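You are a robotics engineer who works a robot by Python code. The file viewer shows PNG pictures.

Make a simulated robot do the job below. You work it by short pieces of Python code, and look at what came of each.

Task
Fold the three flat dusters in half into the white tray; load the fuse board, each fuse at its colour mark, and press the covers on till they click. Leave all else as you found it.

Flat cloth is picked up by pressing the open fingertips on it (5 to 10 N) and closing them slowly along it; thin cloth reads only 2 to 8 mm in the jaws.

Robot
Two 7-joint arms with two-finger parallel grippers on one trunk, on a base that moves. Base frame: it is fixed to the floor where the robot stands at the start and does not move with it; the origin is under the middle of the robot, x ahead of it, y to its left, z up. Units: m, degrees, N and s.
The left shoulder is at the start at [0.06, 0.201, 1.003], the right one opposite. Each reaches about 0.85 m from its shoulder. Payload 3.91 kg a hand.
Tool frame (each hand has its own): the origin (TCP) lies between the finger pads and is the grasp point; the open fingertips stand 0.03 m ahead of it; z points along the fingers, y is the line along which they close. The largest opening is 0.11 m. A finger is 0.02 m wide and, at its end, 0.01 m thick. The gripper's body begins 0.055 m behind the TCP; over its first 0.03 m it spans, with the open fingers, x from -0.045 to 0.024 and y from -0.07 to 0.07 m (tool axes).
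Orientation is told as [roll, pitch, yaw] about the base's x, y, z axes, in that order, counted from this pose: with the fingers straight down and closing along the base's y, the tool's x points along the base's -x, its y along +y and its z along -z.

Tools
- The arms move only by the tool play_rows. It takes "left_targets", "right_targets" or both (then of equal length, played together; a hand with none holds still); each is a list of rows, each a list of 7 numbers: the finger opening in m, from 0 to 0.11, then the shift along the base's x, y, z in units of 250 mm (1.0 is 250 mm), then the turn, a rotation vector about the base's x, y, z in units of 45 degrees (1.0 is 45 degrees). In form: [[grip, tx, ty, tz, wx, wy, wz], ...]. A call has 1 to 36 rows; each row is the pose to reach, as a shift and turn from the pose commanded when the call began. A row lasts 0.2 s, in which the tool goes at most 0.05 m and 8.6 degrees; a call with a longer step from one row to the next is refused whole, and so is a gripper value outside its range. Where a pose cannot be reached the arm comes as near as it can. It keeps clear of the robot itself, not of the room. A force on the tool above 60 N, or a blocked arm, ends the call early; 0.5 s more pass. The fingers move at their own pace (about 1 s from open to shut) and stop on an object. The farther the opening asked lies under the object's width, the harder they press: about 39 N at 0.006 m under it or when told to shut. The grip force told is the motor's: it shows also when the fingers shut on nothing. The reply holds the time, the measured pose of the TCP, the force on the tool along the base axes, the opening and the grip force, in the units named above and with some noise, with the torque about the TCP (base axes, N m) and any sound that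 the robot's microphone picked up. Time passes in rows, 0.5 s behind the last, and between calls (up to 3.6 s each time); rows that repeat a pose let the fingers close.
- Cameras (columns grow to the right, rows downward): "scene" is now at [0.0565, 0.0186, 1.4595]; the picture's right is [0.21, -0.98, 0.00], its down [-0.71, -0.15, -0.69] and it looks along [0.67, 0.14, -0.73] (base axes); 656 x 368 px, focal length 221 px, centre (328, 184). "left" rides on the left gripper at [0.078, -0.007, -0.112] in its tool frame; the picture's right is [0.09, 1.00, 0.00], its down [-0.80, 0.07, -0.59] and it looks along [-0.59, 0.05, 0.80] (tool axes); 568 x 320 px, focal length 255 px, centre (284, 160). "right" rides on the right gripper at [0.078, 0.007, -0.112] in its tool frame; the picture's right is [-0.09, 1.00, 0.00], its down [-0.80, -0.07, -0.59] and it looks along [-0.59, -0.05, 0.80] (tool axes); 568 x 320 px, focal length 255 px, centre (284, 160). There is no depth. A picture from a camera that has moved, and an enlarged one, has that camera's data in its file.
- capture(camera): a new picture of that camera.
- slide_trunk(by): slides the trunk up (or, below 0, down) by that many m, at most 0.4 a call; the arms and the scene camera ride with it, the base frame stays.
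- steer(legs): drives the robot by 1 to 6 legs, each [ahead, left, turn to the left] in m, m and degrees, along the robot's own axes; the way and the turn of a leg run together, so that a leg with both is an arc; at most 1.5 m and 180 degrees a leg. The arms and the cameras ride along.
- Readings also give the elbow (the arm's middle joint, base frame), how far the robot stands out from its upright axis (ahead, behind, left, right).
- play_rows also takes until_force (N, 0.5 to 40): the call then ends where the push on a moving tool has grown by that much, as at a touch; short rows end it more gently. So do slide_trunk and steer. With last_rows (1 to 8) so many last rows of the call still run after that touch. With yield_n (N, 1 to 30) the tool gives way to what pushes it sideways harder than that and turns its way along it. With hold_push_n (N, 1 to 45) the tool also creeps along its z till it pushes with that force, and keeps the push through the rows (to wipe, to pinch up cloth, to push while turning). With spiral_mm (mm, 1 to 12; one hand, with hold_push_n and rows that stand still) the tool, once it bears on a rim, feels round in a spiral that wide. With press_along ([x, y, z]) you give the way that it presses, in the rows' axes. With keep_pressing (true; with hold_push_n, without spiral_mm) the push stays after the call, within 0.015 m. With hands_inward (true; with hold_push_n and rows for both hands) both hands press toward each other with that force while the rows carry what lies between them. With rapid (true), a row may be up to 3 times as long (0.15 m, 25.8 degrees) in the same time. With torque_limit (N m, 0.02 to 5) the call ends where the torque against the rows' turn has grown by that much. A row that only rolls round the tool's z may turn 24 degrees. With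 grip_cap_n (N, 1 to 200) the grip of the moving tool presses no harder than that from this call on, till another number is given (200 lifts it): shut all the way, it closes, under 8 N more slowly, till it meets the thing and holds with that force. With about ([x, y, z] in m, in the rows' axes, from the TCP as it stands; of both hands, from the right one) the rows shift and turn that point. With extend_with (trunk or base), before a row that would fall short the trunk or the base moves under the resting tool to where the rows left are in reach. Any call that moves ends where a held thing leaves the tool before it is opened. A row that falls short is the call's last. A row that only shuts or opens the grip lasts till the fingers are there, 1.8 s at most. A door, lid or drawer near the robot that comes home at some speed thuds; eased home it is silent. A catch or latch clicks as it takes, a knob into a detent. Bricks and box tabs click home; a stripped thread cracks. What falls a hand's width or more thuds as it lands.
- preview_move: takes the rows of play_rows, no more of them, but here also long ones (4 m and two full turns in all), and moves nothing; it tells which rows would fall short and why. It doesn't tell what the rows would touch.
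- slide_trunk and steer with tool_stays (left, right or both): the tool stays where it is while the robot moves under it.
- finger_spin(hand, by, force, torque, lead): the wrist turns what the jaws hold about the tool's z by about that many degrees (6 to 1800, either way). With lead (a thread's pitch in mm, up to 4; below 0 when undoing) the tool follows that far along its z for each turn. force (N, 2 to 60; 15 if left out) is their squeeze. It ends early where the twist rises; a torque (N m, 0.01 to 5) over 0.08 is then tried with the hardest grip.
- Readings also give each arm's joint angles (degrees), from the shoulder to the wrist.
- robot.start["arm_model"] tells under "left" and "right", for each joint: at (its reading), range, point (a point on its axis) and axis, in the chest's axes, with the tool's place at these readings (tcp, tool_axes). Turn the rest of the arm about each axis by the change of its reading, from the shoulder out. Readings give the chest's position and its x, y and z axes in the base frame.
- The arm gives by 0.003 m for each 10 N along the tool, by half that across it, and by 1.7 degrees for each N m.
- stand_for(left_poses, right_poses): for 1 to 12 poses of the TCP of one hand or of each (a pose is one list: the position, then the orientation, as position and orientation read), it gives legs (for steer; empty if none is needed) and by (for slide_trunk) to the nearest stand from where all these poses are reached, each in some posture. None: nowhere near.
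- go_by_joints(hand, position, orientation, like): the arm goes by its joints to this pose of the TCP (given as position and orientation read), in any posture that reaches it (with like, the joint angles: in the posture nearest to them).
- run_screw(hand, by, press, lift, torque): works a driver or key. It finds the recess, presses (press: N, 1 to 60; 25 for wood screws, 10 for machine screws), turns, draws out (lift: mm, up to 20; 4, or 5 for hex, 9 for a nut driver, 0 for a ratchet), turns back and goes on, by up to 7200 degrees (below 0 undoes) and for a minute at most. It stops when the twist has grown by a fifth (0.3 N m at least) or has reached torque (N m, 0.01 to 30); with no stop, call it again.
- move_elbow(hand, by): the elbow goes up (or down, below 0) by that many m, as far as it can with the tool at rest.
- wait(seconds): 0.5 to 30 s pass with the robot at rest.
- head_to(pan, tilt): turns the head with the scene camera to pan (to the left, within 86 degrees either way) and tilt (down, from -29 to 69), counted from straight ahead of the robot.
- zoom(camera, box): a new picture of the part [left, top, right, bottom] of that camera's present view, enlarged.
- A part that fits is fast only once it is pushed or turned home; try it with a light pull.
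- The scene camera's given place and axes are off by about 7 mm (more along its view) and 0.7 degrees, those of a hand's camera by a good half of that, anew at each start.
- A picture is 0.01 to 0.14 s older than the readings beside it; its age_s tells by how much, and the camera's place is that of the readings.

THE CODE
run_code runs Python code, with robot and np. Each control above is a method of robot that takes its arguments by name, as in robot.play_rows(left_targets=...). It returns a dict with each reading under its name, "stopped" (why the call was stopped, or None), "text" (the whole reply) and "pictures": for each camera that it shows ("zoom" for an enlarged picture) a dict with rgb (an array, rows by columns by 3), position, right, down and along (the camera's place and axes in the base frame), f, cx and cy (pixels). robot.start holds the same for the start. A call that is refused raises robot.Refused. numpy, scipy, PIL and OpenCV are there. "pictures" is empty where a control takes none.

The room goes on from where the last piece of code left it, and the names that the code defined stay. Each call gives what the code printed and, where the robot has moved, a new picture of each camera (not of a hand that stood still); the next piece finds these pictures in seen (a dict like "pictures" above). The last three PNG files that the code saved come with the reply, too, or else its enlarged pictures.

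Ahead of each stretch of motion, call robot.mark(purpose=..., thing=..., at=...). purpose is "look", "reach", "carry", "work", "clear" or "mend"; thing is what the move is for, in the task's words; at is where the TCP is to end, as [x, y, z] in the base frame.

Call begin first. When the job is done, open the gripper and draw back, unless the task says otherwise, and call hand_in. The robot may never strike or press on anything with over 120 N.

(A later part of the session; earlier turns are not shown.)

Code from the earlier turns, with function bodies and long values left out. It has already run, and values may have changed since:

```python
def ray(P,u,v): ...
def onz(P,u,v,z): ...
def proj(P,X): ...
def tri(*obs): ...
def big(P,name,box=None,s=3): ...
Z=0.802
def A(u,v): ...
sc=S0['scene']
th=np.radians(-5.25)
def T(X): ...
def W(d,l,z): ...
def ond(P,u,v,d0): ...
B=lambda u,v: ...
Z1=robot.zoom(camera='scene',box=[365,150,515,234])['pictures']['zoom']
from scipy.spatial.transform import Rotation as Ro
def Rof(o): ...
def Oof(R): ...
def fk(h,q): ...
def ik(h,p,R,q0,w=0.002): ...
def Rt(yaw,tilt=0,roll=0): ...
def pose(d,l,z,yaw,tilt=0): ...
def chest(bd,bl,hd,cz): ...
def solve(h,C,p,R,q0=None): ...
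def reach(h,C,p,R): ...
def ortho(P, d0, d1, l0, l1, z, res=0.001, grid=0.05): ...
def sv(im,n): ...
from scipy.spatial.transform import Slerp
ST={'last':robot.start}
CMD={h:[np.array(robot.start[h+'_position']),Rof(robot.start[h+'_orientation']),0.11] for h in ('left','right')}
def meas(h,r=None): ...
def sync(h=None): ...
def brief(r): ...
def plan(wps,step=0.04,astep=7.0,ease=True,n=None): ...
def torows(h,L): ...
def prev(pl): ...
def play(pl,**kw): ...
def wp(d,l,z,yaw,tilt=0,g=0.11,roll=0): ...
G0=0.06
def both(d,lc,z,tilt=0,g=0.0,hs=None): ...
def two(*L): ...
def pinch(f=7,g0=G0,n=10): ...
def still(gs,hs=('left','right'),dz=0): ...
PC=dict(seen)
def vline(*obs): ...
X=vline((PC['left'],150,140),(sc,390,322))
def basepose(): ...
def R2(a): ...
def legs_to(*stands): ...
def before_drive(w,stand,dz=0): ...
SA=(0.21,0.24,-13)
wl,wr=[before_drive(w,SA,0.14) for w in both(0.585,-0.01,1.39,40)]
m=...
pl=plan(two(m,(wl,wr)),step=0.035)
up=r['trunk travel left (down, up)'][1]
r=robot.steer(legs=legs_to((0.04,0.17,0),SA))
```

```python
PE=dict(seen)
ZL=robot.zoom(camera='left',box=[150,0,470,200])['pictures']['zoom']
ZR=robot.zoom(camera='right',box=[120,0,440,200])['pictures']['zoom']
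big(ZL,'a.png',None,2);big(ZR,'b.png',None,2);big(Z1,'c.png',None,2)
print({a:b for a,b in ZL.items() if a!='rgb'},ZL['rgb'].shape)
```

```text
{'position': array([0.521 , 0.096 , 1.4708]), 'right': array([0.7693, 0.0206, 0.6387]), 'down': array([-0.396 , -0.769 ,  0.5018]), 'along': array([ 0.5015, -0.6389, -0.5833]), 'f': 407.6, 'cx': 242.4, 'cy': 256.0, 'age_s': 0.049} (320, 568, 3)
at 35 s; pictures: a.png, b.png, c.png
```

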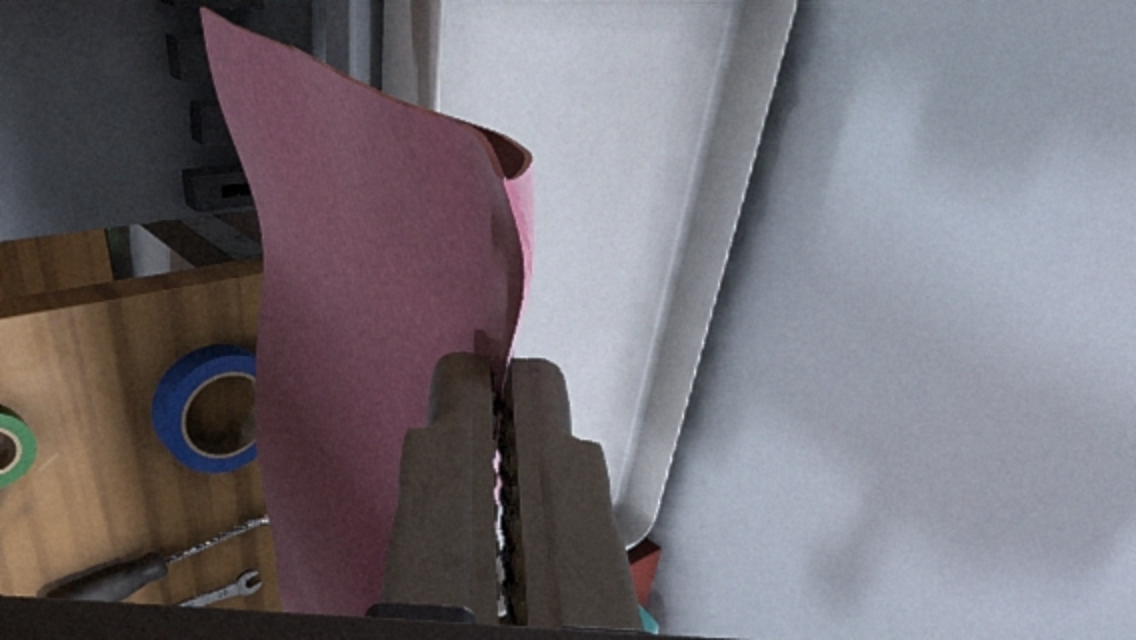

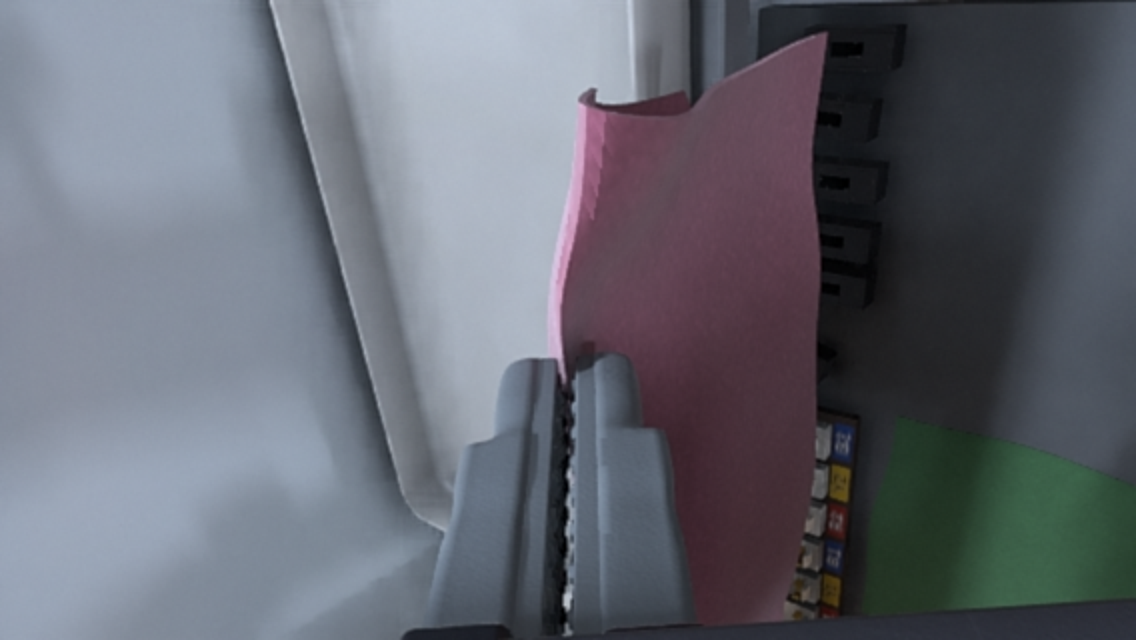

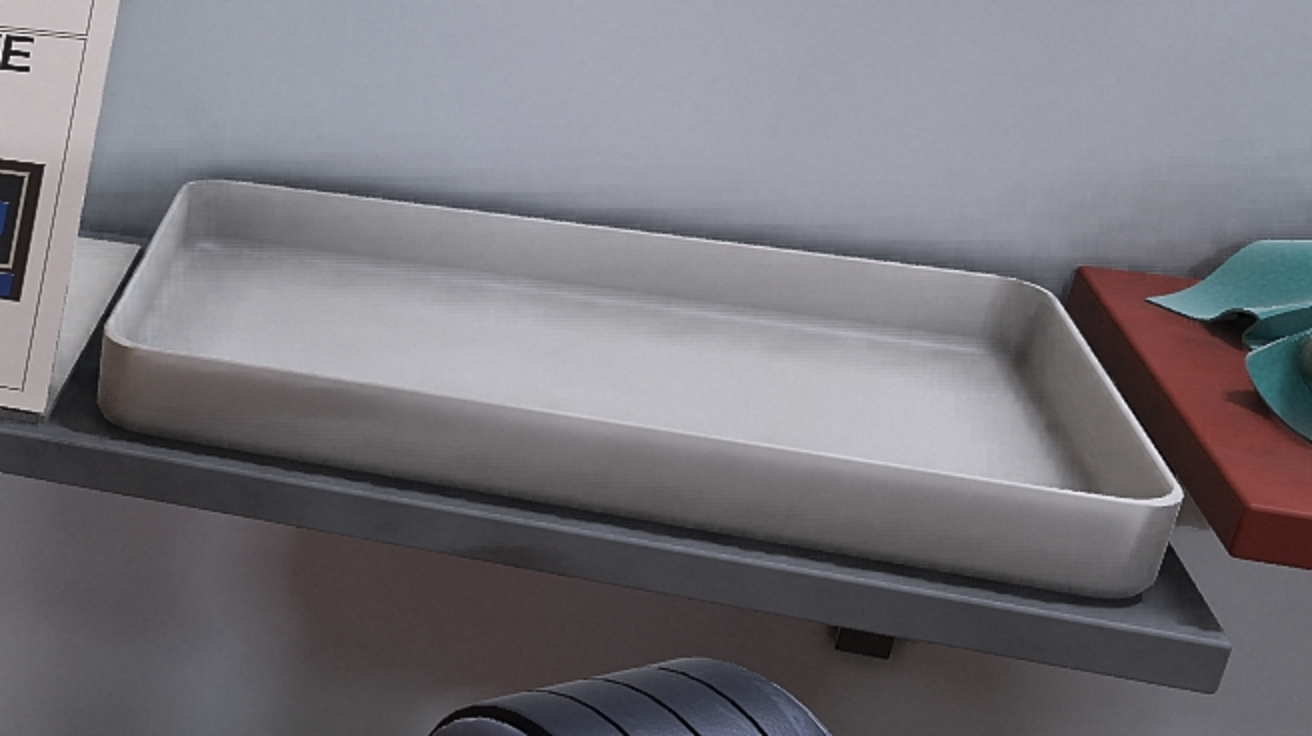

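```python
def hline(obs):
    """line parallel to l: solve (d,z) from pixels on it"""
    A=[];b=[]
    for P,u,v in obs:
        o,r_=ray(P,u/2,v/2); o=T(o); r_=T(r_); n=np.array([-r_[2],r_[0]]); n/=np.linalg.norm(n); A.append(n); b.append(n@o[[0,2]])
    x=np.linalg.lstsq(np.array(A),np.array(b),rcond=None)[0]; return x,(np.array(A)@x-b)
print('far rim',hline([(ZL,794,10),(ZL,660,510),(ZR,272,10),(ZR,398,480),(Z1,300,190),(Z1,950,270)]))
print('near rim',hline([(ZL,440,10),(ZL,438,100),(ZR,632,10),(ZR,634,90),(Z1,200,356),(Z1,1050,490)]))
print('far floor',hline([(ZL,730,10),(ZL,625,480),(ZR,325,10),(ZR,430,440),(Z1,300,258),(Z1,950,343)]))
print('near bottom',hline([(ZL,385,10),(ZL,384,80),(ZR,688,10),(ZR,690,90),(Z1,200,442),(Z1,1050,594)]))
print('shelf top front',hline([(ZL,350,10),(ZL,350,60),(ZR,725,10),(ZR,725,70),(Z1,100,450),(Z1,1150,630)]))
print('shelf bottom front',hline([(ZL,312,10),(ZL,312,50),(ZR,757,20),(ZR,757,55),(Z1,100,490),(Z1,1150,682)]))
for z in (1.225,1.23,1.235):
    print(z,T(onz(ZL,632/2,546/2,z)),T(onz(ZR,440/2,528/2,z)),T(onz(Z1,145/2,255/2,z)),T(onz(Z1,1115/2,390/2,z)))
for P,u,v in [(ZL,203,8),(ZR,828,32),(ZL,525,165),(ZR,590,95)]:
    o,r_=ray(P,u/2,v/2); o=T(o); r_=T(r_); l=0.114 if P is ZL else -0.14
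    print('corner',o+r_*(l-o[1])/r_[1])
```

```text
far rim (array([0.9093, 1.2242]), array([ 0.001 ,  0.0004, -0.001 , -0.0005,  0.0001, -0.0001]))
near rim (array([0.6962, 1.2299]), array([ 0.0002, -0.0006,  0.0004, -0.    , -0.0001,  0.0001]))
far floor (array([0.9037, 1.1957]), array([ 0.0034,  0.0012, -0.0039, -0.0009,  0.0008, -0.0006]))
near bottom (array([0.6974, 1.1962]), array([-0.0004, -0.0004,  0.0001,  0.0007, -0.0007,  0.0007]))
shelf top front (array([0.6837, 1.195 ]), array([-0.0006, -0.0005,  0.0004,  0.0008,  0.001 , -0.0009]))
shelf bottom front (array([0.6777, 1.1819]), array([ 0.0002,  0.0006, -0.0007, -0.0002,  0.0004, -0.0004]))
1.225 [ 0.8852 -0.1907  1.225 ] [0.8743 0.1528 1.225 ] [0.7999 0.1506 1.225 ] [ 0.8004 -0.1736  1.225 ]
1.23 [ 0.8776 -0.1839  1.23  ] [0.8669 0.1463 1.23  ] [0.7866 0.1486 1.23  ] [ 0.7871 -0.1698  1.23  ]
1.235 [ 0.8699 -0.1771  1.235 ] [0.8595 0.1398 1.235 ] [0.7732 0.1465 1.235 ] [ 0.7737 -0.1659  1.235 ]
corner [0.6249 0.114  1.2118]
corner [ 0.5953 -0.14    1.2974]
corner [0.5978 0.114  1.3792]
corner [ 0.604  -0.14    1.3607]
at 35 s; pictures: none, as the robot has not moved
```

```python
print(T(tri((ZL,101,4),(PE['scene'],325,199))[0]),T(tri((ZR,414,16),(PE['scene'],414,176))[0]))
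LC=-0.013
def tip(d,z,t=45,g=0.0,lc=None,hs=None):
    return both(d-0.03*np.sin(np.radians(t)),LC if lc is None else lc,z+0.03*np.cos(np.radians(t)),t,g,hs)
pl=plan(two(tip(0.76,1.365,44),tip(0.862,1.325)),step=0.03)
prev(pl)
sv_=dict((h,list(CMD[h])) for h in CMD)
pl2=plan(two(tip(0.76,1.365,44),tip(0.862,1.325),tip(0.825,1.275),tip(0.785,1.245),tip(0.762,1.222)),step=0.03)
prev(pl2)
```

```text
[0.6158 0.113  1.2292] [ 0.621  -0.1331  1.2362]
10 rows: every row is in reach
15 rows: every row is in reach
at 35 s; pictures: scene
```

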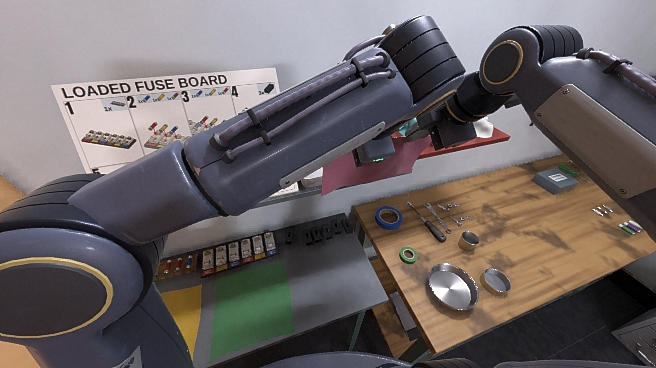

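```python
pl=plan(two(tip(0.68,1.388,42),tip(0.77,1.38,45),tip(0.86,1.345)),step=0.03)
rr=prev(pl)
assert 'every row' in rr['text']
r=play(pl)
```

```text
10 rows: every row is in reach
t 37.4 stopped None base [0.2304, 0.2194, -18.2] chestz 1.1417
  left T [0.8389 0.0625 1.3661] ori [45.1, -0.1, -95.3] F [-0.3, 0.3, -0.4] M [-0.04, -0.02, -0.01] w 0.002 39.3 q [-37.8, 56.1, 10.2, 21.3, -57.7, 83.2, -46.6] elb [0.5057 0.2774 1.378 ]
  right T [ 0.8385 -0.0873  1.3658] ori [-45.1, -0.1, 84.9] F [-0.6, -0.5, 0.0] M [0.03, -0.02, 0.08] w 0.002 39.2 q [-7.8, 35.5, 15.2, 41.3, -28.6, 64.1, -90.9] elb [ 0.3952 -0.0821  1.409 ]
  >> left joints allow a turn about the tool's z of: [120.0, -220.0] | right joints allow a turn about the tool's z of: [280.0, -80.0]
at 37 s; pictures: scene, right, left
```

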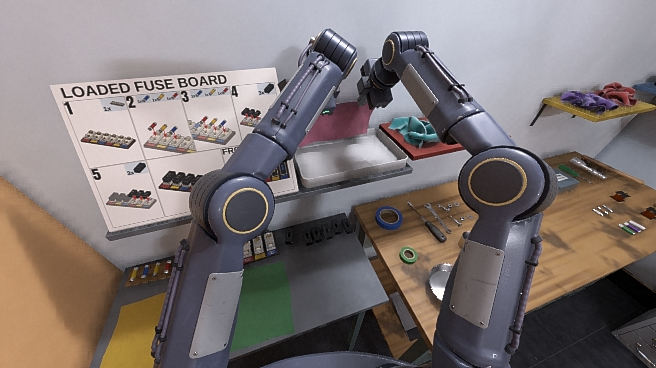

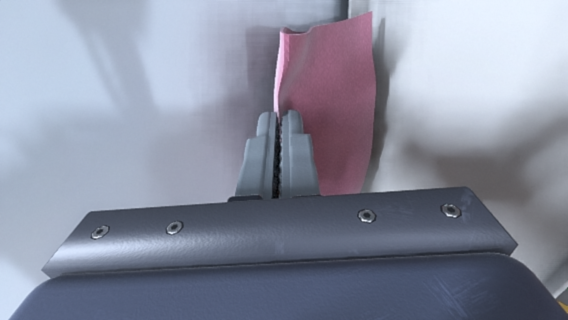

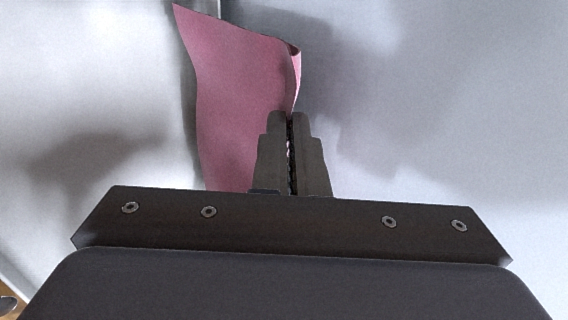

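```python
PF=dict(seen)
ZF=robot.zoom(camera='scene',box=[285,90,425,200])['pictures']['zoom']
o,r_=ray(PF['left'],173,2); o=T(o); r_=T(r_); print(o+r_*(1.22-o[2])/r_[2])
o,r_=ray(PF['right'],372,11); o=T(o); r_=T(r_); print(o+r_*(1.22-o[2])/r_[2])
print(T(tri((PF['right'],372,11),(PF['scene'],367,133))[0]))
```

```text
[0.8588 0.1153 1.22  ]
[ 0.877  -0.1332  1.22  ]
[ 0.8816 -0.13    1.2181]
at 39 s; pictures: 068_zoom.png
```

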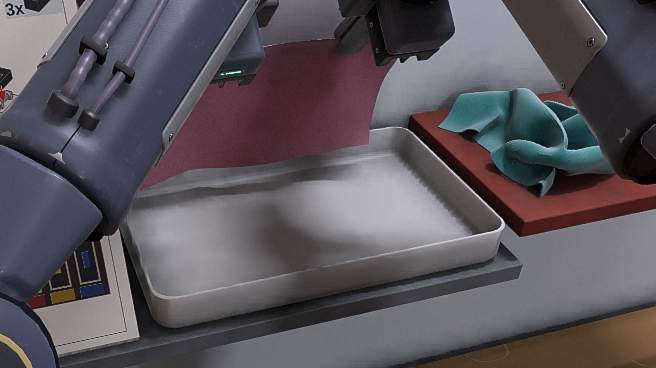

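```python
pl=plan(two(tip(0.843,1.318,45),tip(0.808,1.283,44),tip(0.775,1.25,41),tip(0.749,1.226,38)),step=0.014)
rr=prev(pl)
assert 'every row' in rr['text']
r=play(pl)
ZG=robot.zoom(camera='scene',box=[285,100,425,200])['pictures']['zoom']
```

```text
13 rows: every row is in reach
t 42.3 stopped None base [0.2304, 0.2194, -18.2] chestz 1.1418
  left T [0.7305 0.0619 1.2497] ori [37.8, 0.0, -95.5] F [0.4, 0.0, -0.2] M [-0.02, 0.03, 0.02] w 0.002 39.1 q [-37.9, 40.2, 11.8, 69.4, -56.5, 72.1, -18.5] elb [0.4703 0.3465 1.431 ]
  right T [ 0.7303 -0.0878  1.2495] ori [-38.2, 0.0, 84.8] F [-0.4, -0.8, 0.3] M [0.07, -0.02, 0.1] w 0.002 39.1 q [0.9, 16.8, 13.6, 84.9, -26.3, 45.7, -85.9] elb [ 0.2916 -0.1027  1.445 ]
  >> left joints allow a turn about the tool's z of: [160.0, -200.0] | right joints allow a turn about the tool's z of: [310.0, -90.0]
at 42 s; pictures: scene, right, left, 071_zoom.png
```

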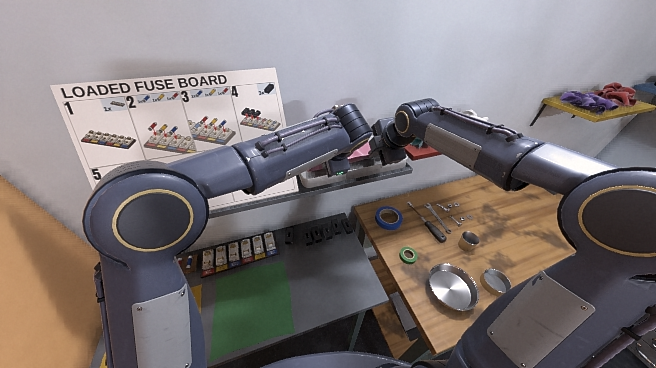

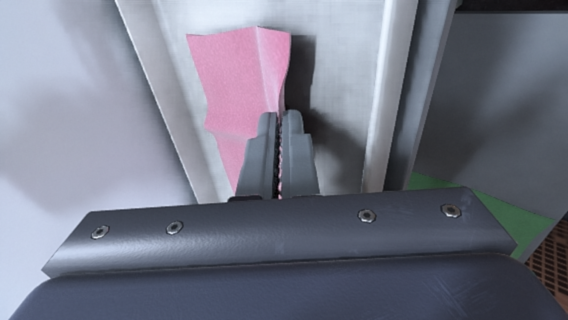

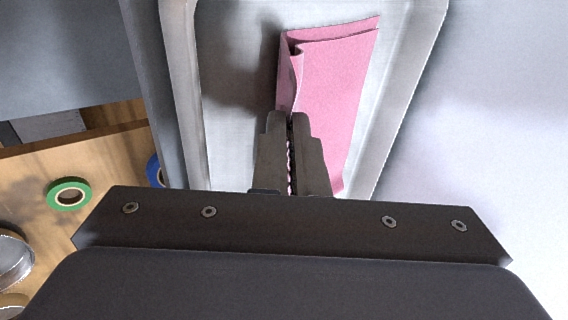

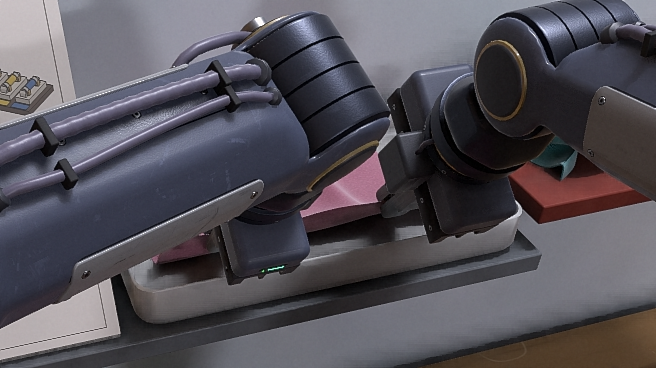

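```python
PG=dict(seen)
print([T(onz(PG['left'],u,v,1.202)) for u,v in [(380,15),(377,29),(343,190)]],[T(onz(PG['right'],u,v,1.202)) for u,v in [(187,34),(205,130),(235,190)]])
a=robot.zoom(camera='left',box=[200,0,440,135]);a=robot.zoom(camera='right',box=[130,10,370,145])
```

```text
[array([0.857 , 0.1199, 1.202 ]), array([0.8582, 0.11  , 1.202 ]), array([ 0.8809, -0.0794,  1.202 ])] [array([ 0.8663, -0.1315,  1.202 ]), array([ 0.8846, -0.0347,  1.202 ]), array([0.859 , 0.0419, 1.202 ])]
at 42 s; pictures: 073_zoom.png, 074_zoom.png
```

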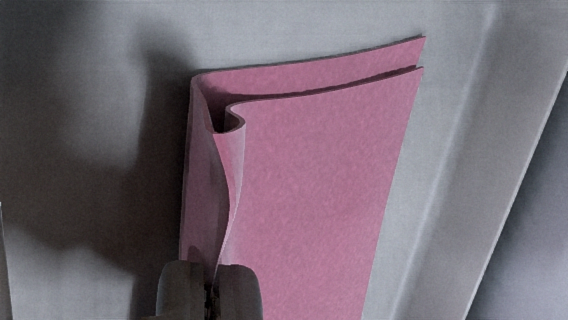

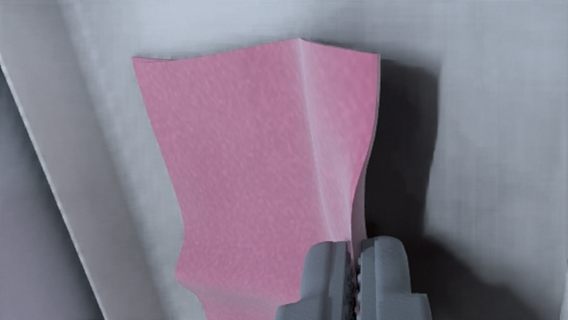

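```python
pl=plan(two(tip(0.741,1.217,30)),step=0.005,astep=3)
r=play(pl)
robot.mark(purpose='clear',thing='pink duster',at=list(W(0.66,LC,1.33)))
o=tip(0.741,1.217,30,0.015)
pl=plan(two(tip(0.733,1.231,30,0.015),tip(0.715,1.262,30,0.02),tip(0.67,1.30,30,0.04)),step=0.015)
for h,w in zip(('left','right'),o): pl[h]=[w]+pl[h]
r=play(pl)
```

```text
t 43.7 stopped None base [0.2304, 0.2194, -18.2] chestz 1.1418
  left T [0.7258 0.0629 1.2428] ori [30.0, -0.1, -95.3] F [-0.1, -0.3, 0.0] M [-0.01, -0.03, 0.01] w 0.002 39.0 q [-35.6, 41.9, 14.0, 64.9, -50.1, 76.6, -23.1] elb [0.4815 0.3445 1.423 ]
  right T [ 0.7258 -0.0877  1.243 ] ori [-30.1, -0.1, 84.7] F [-0.2, -0.2, 0.2] M [0.06, -0.05, 0.06] w 0.002 38.9 q [-0.4, 20.0, 13.5, 79.3, -25.9, 56.4, -86.3] elb [ 0.3096 -0.1021  1.441 ]
  >> left joints allow a turn about the tool's z of: [150.0, -240.0] | right joints allow a turn about the tool's z of: [310.0, -90.0]
t 46.9 stopped None base [0.2304, 0.2194, -18.2] chestz 1.1418
  left T [0.6548 0.0623 1.3258] ori [29.8, 0.0, -95.4] F [0.0, 0.1, -0.2] M [-0.01, -0.02, -0.01] w 0.041 0.2 q [-43.9, 36.7, 15.4, 60.1, -47.9, 89.7, -23.2] elb [0.4447 0.3512 1.445 ]
  right T [ 0.6549 -0.0874  1.3255] ori [-29.9, -0.1, 84.7] F [-0.2, -0.4, 0.1] M [0.05, -0.03, 0.02] w 0.041 0.0 q [-1.3, 8.2, 15.2, 78.7, -22.3, 68.8, -88.5] elb [ 0.2425 -0.0932  1.457 ]
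  >> left joints allow a turn about the tool's z of: [150.0, -210.0] | right joints allow a turn about the tool's z of: [260.0, -80.0]
at 47 s; pictures: scene, right, left
```

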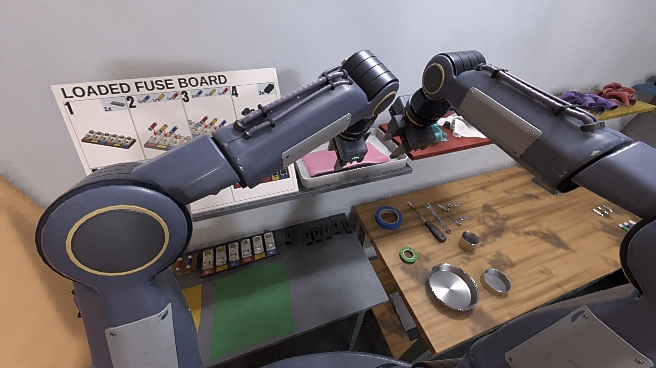

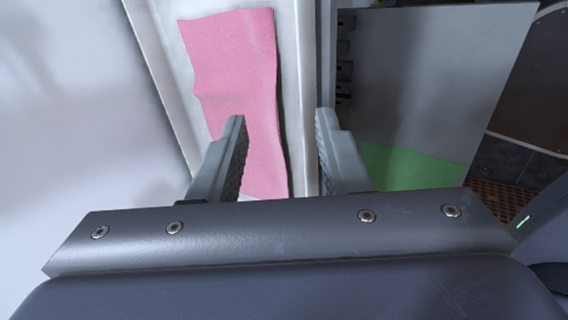

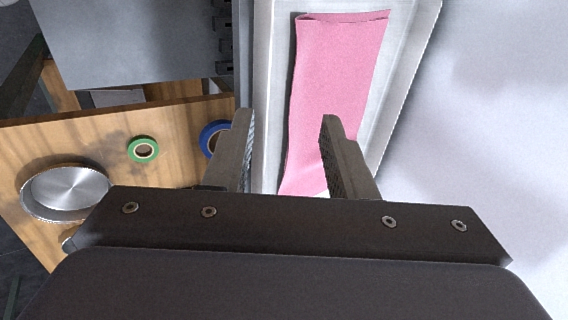

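```python
PH=dict(seen)
ZL=robot.zoom(camera='left',box=[180,0,480,200])['pictures']['zoom']
ZR=robot.zoom(camera='right',box=[100,0,400,210])['pictures']['zoom']
sv(np.hstack([ortho(ZL,0.67,0.93,-0.2,0.18,1.204,0.0006),ortho(ZR,0.67,0.93,-0.2,0.18,1.204,0.0006)]),'a.png')
sv(ortho(PH['scene'],0.45,0.92,-0.15,0.85,Z,0.0008),'b.png')
sv(ortho(PF['scene'],0.45,0.92,-0.15,0.85,Z,0.0008),'c.png')
```

```text
at 47 s; pictures: a.png, b.png, c.png
```

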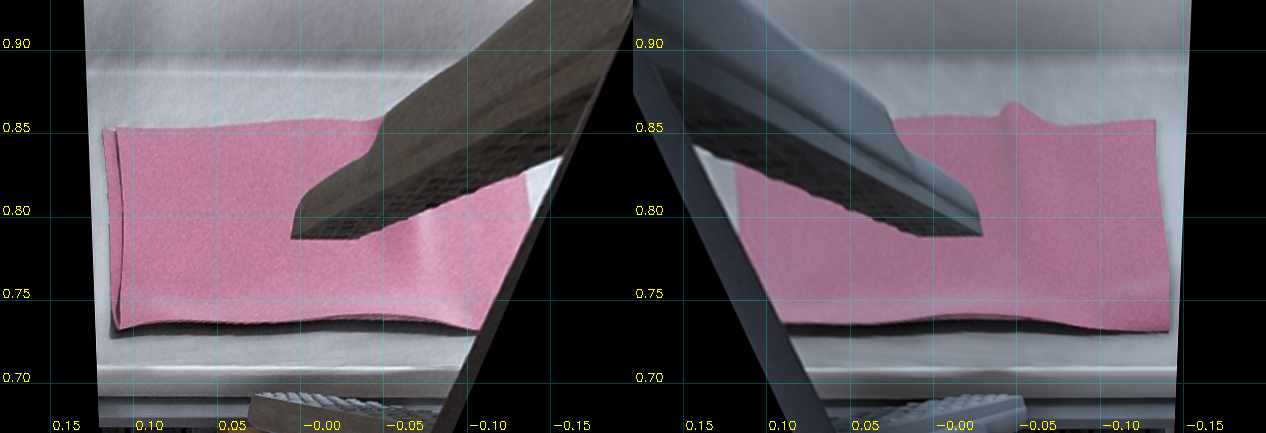

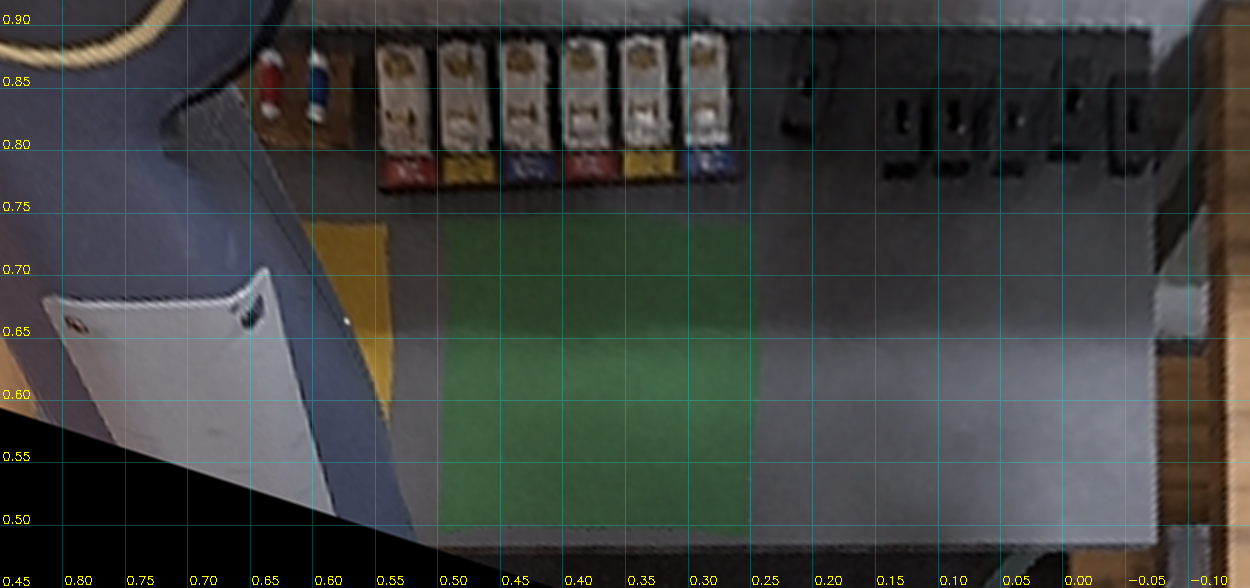

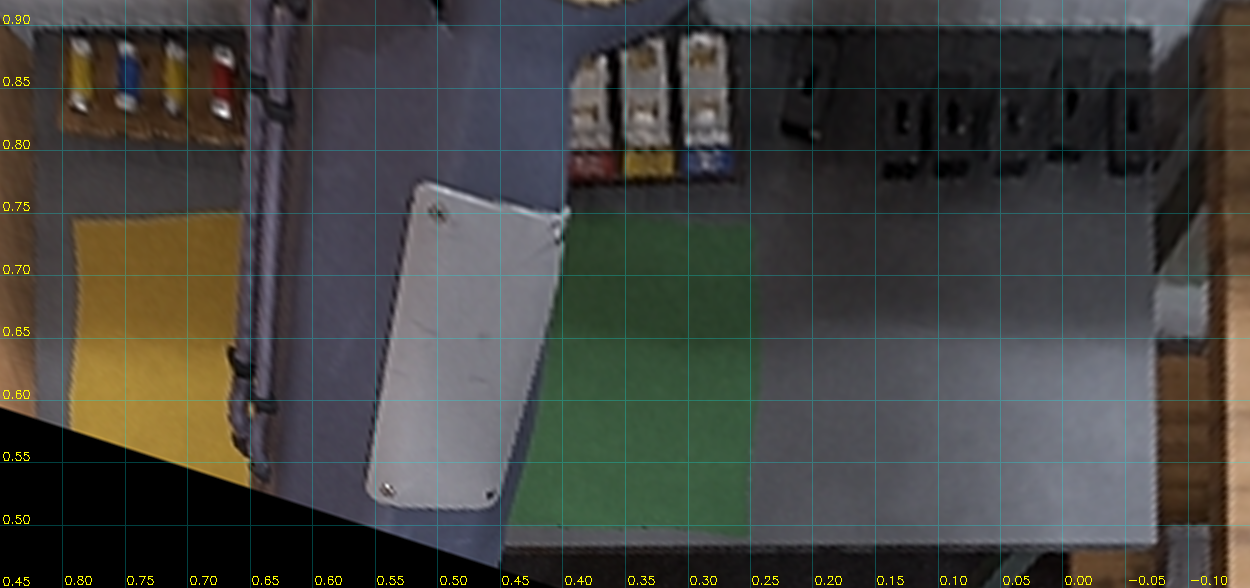

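```python
def curchest():
    r=ST['last']; return np.array(r['chest position']),np.array(r['chest axes']).T
def simulate(pl,every=2):
    C=curchest()
    for h,L in pl.items():
        q=np.array(ST['last'][h+'_joint angles'],float)
        for i,(p,R,g) in enumerate(L):
            q,e,ea,pts=solve(h,C,p,R,q)
            if i%every==0 or i==len(L)-1: print(h,i,T(p).round(3),q.round(0),round(e,4),'elb',T(pts[3]).round(2),'wr',T(pts[5]).round(2))
print(ST['last']['chest axes'])
pl=plan(two(both(0.575,0.01,1.27,25,0.05),both(0.56,0.13,1.07,12,G0),both(0.605,0.33,0.91,0,G0),both(0.618,0.369,0.85,0,G0)),step=0.04)
rr=prev(pl); simulate(pl,3)
```

```text
[[0.9503, -0.3113, -0.0016], [0.3113, 0.9503, 0.0008], [0.0013, -0.0013, 1.0]]
18 rows: every row is in reach
left 0 [0.63  0.066 1.314] [-44.  34.  16.  66. -47.  89. -20.] 0.0 elb [0.44 0.36 1.45] wr [0.53 0.07 1.49]
left 3 [0.57 0.1  1.24] [-42.  27.  18.  88. -40.  79. -10.] 0.0 elb [0.42 0.4  1.46] wr [0.49 0.1  1.43]
left 6 [0.561 0.159 1.133] [-34.  23.  16. 110. -39.  62.  -8.] 0.0 elb [0.43 0.43 1.46] wr [0.5  0.16 1.33]
left 9 [0.562 0.234 1.041] [-23.  23.  11. 125. -42.  45. -12.] 0.0 elb [0.44 0.45 1.45] wr [0.53 0.23 1.24]
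left 12 [0.584 0.331 0.973] [ -6.  25.   3. 130. -47.  32. -28.] 0.0 elb [0.47 0.48 1.44] wr [0.57 0.33 1.18]
left 15 [0.608 0.415 0.896] [ 12.  35.  -3. 125. -52.  23. -42.] 0.0 elb [0.53 0.51 1.39] wr [0.61 0.42 1.1 ]
left 17 [0.618 0.444 0.85 ] [ 15.  43.  -8. 121. -57.  16. -43.] 0.0 elb [0.56 0.51 1.35] wr [0.62 0.44 1.06]
right 0 [ 0.63  -0.084  1.314] [ -1.   5.  15.  84. -21.  68. -88.] 0.0 elb [ 0.22 -0.09  1.46] wr [ 0.53 -0.08  1.49]
right 3 [ 0.57 -0.05  1.24] [ -1.  -2.  15. 104. -21.  62. -83.] 0.0 elb [ 0.18 -0.08  1.46] wr [ 0.49 -0.05  1.43]
right 6 [0.561 0.009 1.133] [ -5.   7.  17. 117. -30.  51. -65.] 0.0 elb [ 0.24 -0.09  1.46] wr [0.5  0.01 1.33]
right 9 [0.562 0.084 1.041] [-16.  25.  15. 120. -41.  43. -44.] 0.0 elb [ 0.34 -0.07  1.44] wr [0.53 0.08 1.24]
right 12 [0.584 0.181 0.973] [-27.  46.  13. 108. -43.  42. -31.] 0.0 elb [0.44 0.   1.4 ] wr [0.57 0.18 1.18]
right 15 [0.608 0.265 0.896] [-32.  67.  13.  91. -41.  45. -29.] 0.0 elb [0.5  0.07 1.32] wr [0.61 0.27 1.1 ]
right 17 [0.618 0.294 0.85 ] [-34.  76.  12.  83. -42.  43. -28.] 0.0 elb [0.52 0.11 1.28] wr [0.62 0.29 1.06]
at 47 s; pictures: scene
```

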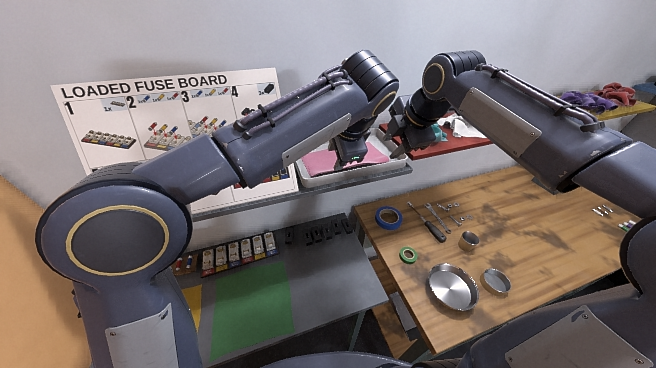

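```python
robot.mark(purpose='reach',thing='green duster',at=list(W(0.618,0.369,0.832)))
r=play(pl)
PL_=robot.capture(camera='left')['pictures']['left'];PR_=robot.capture(camera='right')['pictures']['right']
sv(np.hstack([ortho(PL_,0.45,0.9,0.2,0.55,Z,0.0007),ortho(PR_,0.45,0.9,0.2,0.55,Z,0.0007)]),'a.png')
```

```text
t 51.7 stopped None base [0.2304, 0.2194, -18.2] chestz 1.1414
  left T [0.6183 0.444  0.8507] ori [-0.1, -0.1, -95.5] F [-0.2, 0.1, -0.1] M [-0.02, -0.02, 0.0] w 0.0608 0.0 q [15.0, 42.4, -7.3, 121.7, -57.2, 16.5, -42.2] elb [0.5567 0.5101 1.356 ]
  right T [0.6184 0.2945 0.8499] ori [0.0, 0.1, 84.9] F [-0.1, -0.2, 0.2] M [0.03, -0.01, 0.0] w 0.0585 0.0 q [-33.3, 75.4, 12.9, 84.0, -43.6, 43.3, -27.0] elb [0.5187 0.1039 1.283 ]
  >> left joints allow a turn about the tool's z of: [140.0, -330.0] | right joints allow a turn about the tool's z of: [260.0, -160.0]
at 52 s; pictures: scene, right, left, a.png
```

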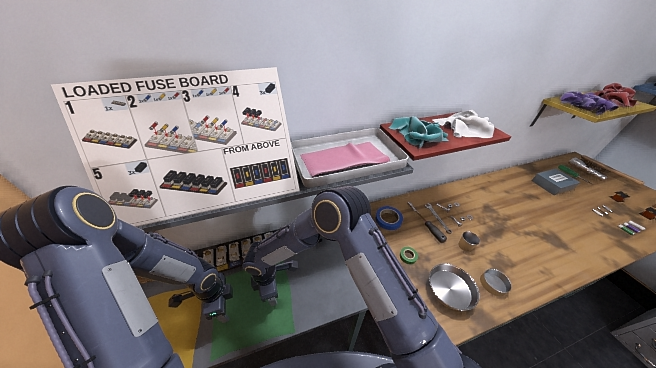

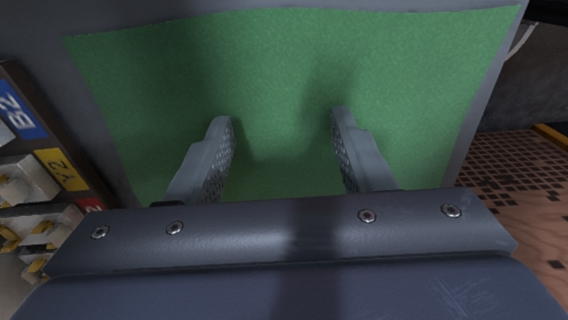

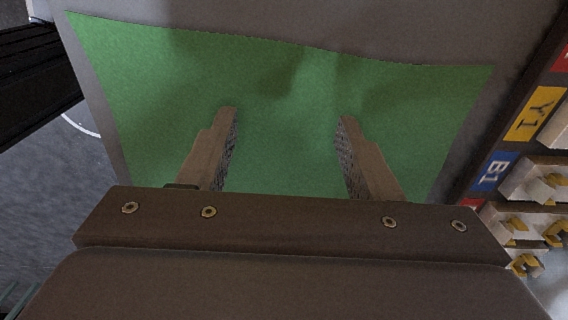

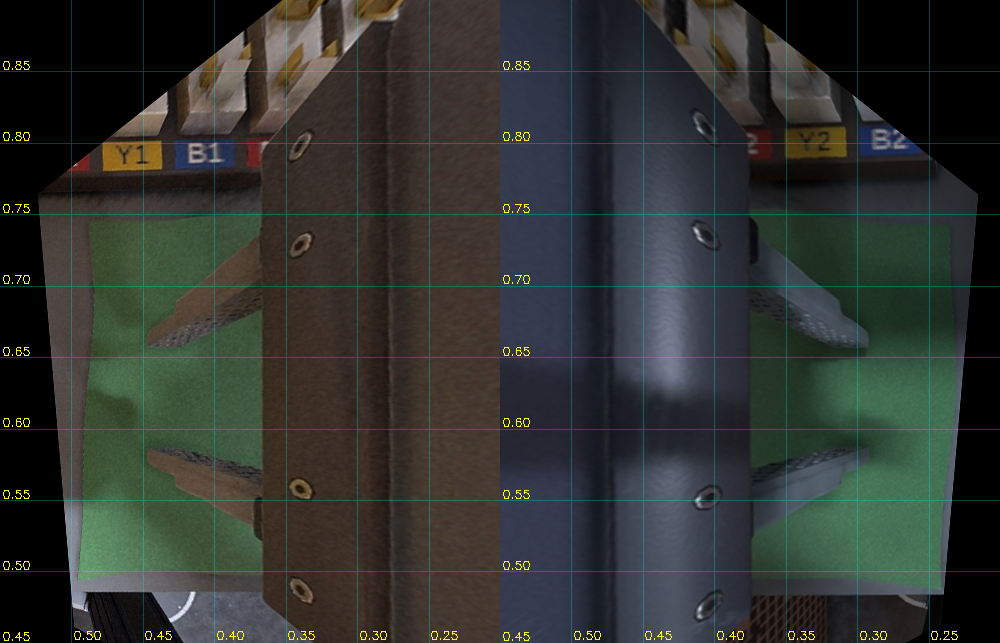

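```python
def pinch2(wl,wr,thing):
    pl=plan({'left':[wl],'right':[wr]},step=0.006)
    r=play(pl)
    assert not r['stopped']
    robot.mark(purpose='work',thing=thing,at=list(wl[0]))
    n=10; gs=list(np.linspace(G0,0,n+1)[1:])+[0,0]
    pl={}
    for h in ('left','right'):
        f=r[h+'_force'][2]; assert 1.5<f<14,(h,f)
        dz=(7.5-f)/2000
        pl[h]=[(CMD[h][0]-[0,0,dz*min(1,(i+1)/3)],CMD[h][1],g) for i,g in enumerate(gs)]
    return play(pl)
r=pinch2(wp(0.6205,0.443,0.8283,-90,0,G0),wp(0.617,0.293,0.8278,90,0,G0),'green duster')
```

```text
t 53.7 stopped None base [0.2304, 0.2194, -18.2] chestz 1.1415
  left T [0.6202 0.4431 0.8317] ori [0.1, 0.0, -95.3] F [-0.2, 0.7, 9.7] M [0.03, -0.01, -0.07] w 0.0593 0.8 q [13.1, 46.4, -10.6, 120.1, -59.2, 13.1, -39.4] elb [0.573  0.4965 1.341 ]
  right T [0.6176 0.2933 0.8313] ori [0.0, 0.1, 84.8] F [-1.3, -1.0, 8.2] M [0.0, 0.04, 0.0] w 0.0585 0.0 q [-33.1, 77.8, 11.9, 83.1, -44.3, 41.5, -26.7] elb [0.5233 0.1083 1.271 ]
  >> left joints allow a turn about the tool's z of: [150.0, -330.0] | right joints allow a turn about the tool's z of: [260.0, -160.0]
t 55.5 stopped stopped in row 2 (left hand): the held thing left the tool; the commanded pose is now the measured one base [0.2304, 0.2194, -18.2] chestz 1.1412
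  left T [0.621  0.443  0.8319] ori [0.0, 0.0, -95.3] F [1.1, 0.0, 2.5] M [0.01, -0.05, 0.0] w 0.046 0.5 q [13.2, 46.3, -10.4, 120.1, -59.0, 13.3, -39.5] elb [0.5729 0.4975 1.342 ]
  right T [0.6184 0.2936 0.8315] ori [0.1, 0.1, 84.8] F [0.5, -0.1, 2.0] M [-0.01, -0.06, 0.0] w 0.0456 0.1 q [-33.2, 77.7, 11.9, 83.0, -44.2, 41.7, -26.7] elb [0.5233 0.1083 1.271 ]
  >> left joints allow a turn about the tool's z of: [150.0, -330.0] | right joints allow a turn about the tool's z of: [260.0, -160.0] | stopped in row 2 (left hand): the held thing left the tool; the commanded pose is now the measured one
at 56 s; pictures: scene, right, left
```

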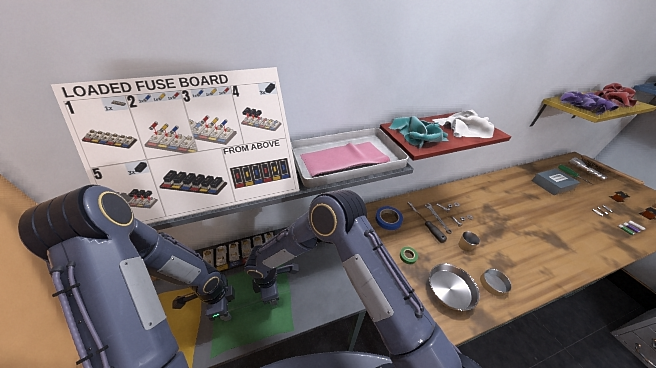

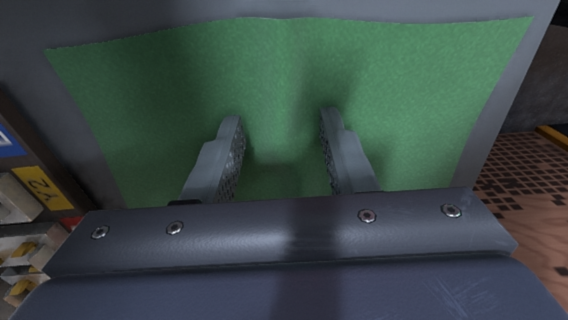

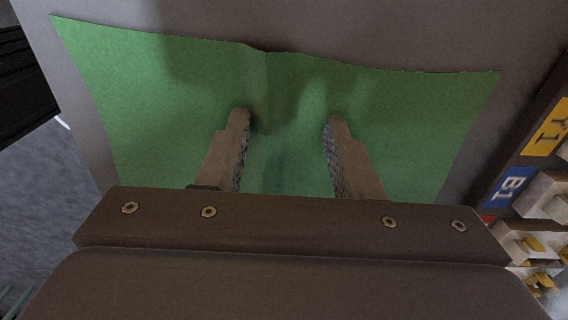

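```python
sync()
r=play(still([0.043]+list(np.linspace(0.043,0,6)[1:])+[0],dz=-0.003))
PB=robot.capture(camera='left')['pictures']['left']
```

```text
t 57.8 stopped stopped in row 3 (left hand): the held thing left the tool; the commanded pose is now the measured one base [0.2304, 0.2194, -18.2] chestz 1.1412
  left T [0.6214 0.4427 0.8321] ori [0.1, 0.0, -95.4] F [-0.2, 0.1, 0.1] M [-0.02, -0.02, 0.01] w 0.0261 0.6 q [13.2, 46.2, -10.3, 120.1, -59.0, 13.3, -39.6] elb [0.5719 0.4974 1.342 ]
  right T [0.6187 0.2939 0.8317] ori [0.1, 0.1, 84.8] F [0.1, -0.1, 0.5] M [0.01, 0.0, 0.0] w 0.0257 0.0 q [-33.2, 77.7, 11.9, 83.0, -44.2, 41.8, -26.7] elb [0.5233 0.1083 1.271 ]
  >> left joints allow a turn about the tool's z of: [150.0, -330.0] | right joints allow a turn about the tool's z of: [260.0, -160.0] | stopped in row 3 (left hand): the held thing left the tool; the commanded pose is now the measured one
at 58 s; pictures: scene, right, left
```

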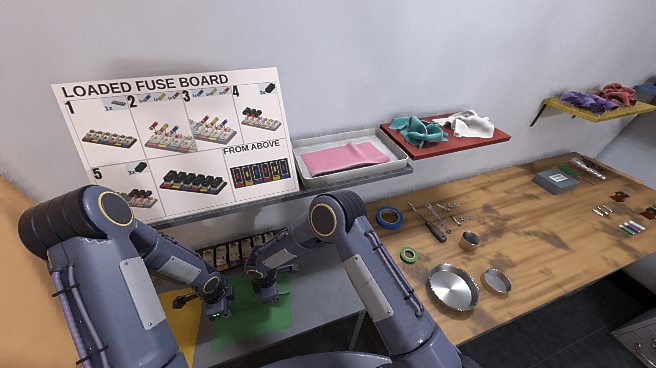

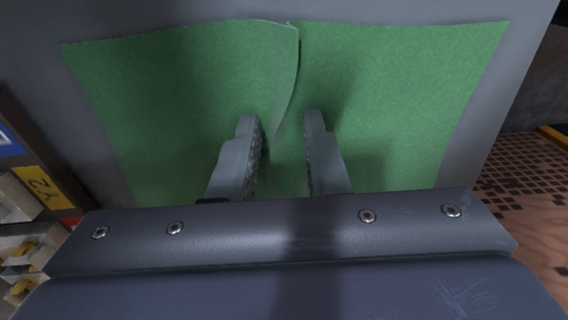

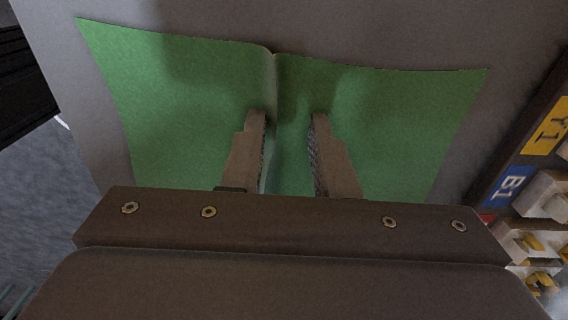

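```python
sync()
r=play(still([0.025,0.0,0.0],dz=-0.0035))
PL_=robot.capture(camera='left')['pictures']['left'];PR_=robot.capture(camera='right')['pictures']['right']
sv(np.hstack([ortho(PL_,0.45,0.8,0.2,0.55,Z,0.0007),ortho(PR_,0.45,0.8,0.2,0.55,Z,0.0007)]),'a.png')
```

```text
t 63.8 stopped None base [0.2304, 0.2194, -18.2] chestz 1.1415
  left T [0.6185 0.4417 0.8317] ori [-0.3, 0.1, -95.6] F [-7.3, -0.1, 13.5] M [-0.12, 0.17, -0.03] w 0.002 38.7 q [13.1, 46.6, -10.2, 120.1, -59.0, 13.6, -39.6] elb [0.574  0.4966 1.341 ]
  right T [0.6191 0.2943 0.8313] ori [0.0, 0.0, 84.7] F [0.1, -0.2, 8.4] M [0.02, 0.01, -0.01] w 0.0074 3.6 q [-33.1, 78.0, 12.0, 82.6, -44.2, 41.7, -26.9] elb [0.5233 0.1083 1.269 ]
  >> left joints allow a turn about the tool's z of: [150.0, -330.0] | right joints allow a turn about the tool's z of: [260.0, -160.0]
at 64 s; pictures: scene, right, left, a.png
```

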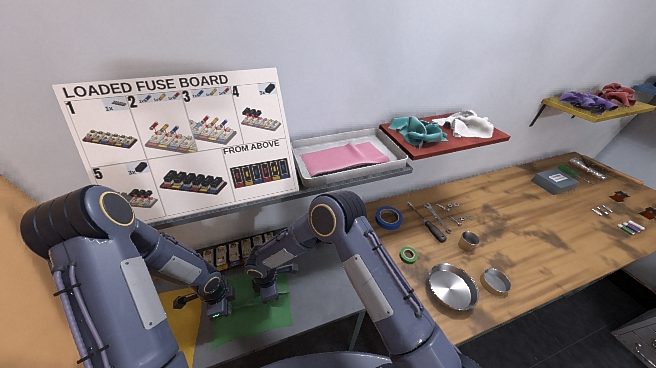

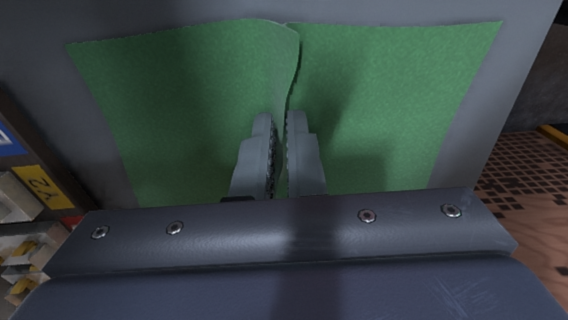

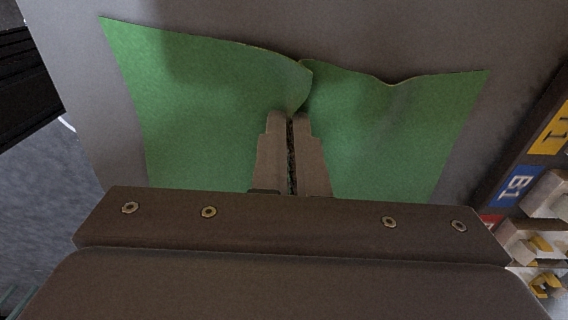

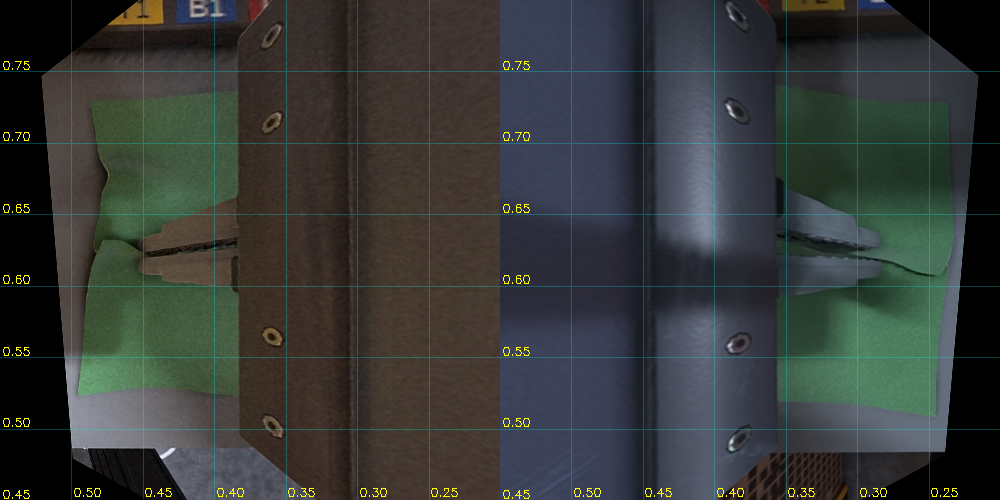

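```python
robot.mark(purpose='carry',thing='green duster',at=list(W(0.735,-0.013,1.25)))
pl=plan(two(both(0.617,0.368,0.86),both(0.605,0.355,0.93),both(0.575,0.28,1.0,8)),step=0.022)
rr=prev(pl)
assert 'every row' in rr['text']
r=play(pl)
ZL=robot.zoom(camera='left',box=[170,0,410,135])['pictures']['zoom']
ZR=robot.zoom(camera='right',box=[170,0,410,135])['pictures']['zoom']
ZS=robot.zoom(camera='scene',box=[200,240,380,341])['pictures']['zoom']
```

```text
11 rows: every row is in reach
t 65.3 stopped stopped in row 5 (right hand): the held thing left the tool; the commanded pose is now the measured one base [0.2304, 0.2194, -18.2] chestz 1.1414
  left T [0.6099 0.4366 0.9081] ori [0.0, -0.3, -95.0] F [0.1, 0.1, -0.1] M [-0.02, -0.01, 0.01] w 0.002 38.2 q [16.6, 31.2, -0.1, 125.6, -49.5, 25.3, -48.0] elb [0.5069 0.5266 1.396 ]
  right T [0.6107 0.2862 0.9082] ori [0.2, 0.2, 84.7] F [0.1, -0.1, 0.0] M [0.02, 0.01, 0.0] w 0.0 19.8 q [-33.2, 66.9, 15.1, 88.5, -40.8, 47.8, -28.1] elb [0.5006 0.0821 1.324 ]
  >> left joints allow a turn about the tool's z of: [140.0, -320.0] | right joints allow a turn about the tool's z of: [270.0, -160.0] | stopped in row 5 (right hand): the held thing left the tool; the commanded pose is now the measured one
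at 65 s; pictures: scene, right, left, 098_zoom.png, 099_zoom.png, 100_zoom.png
```

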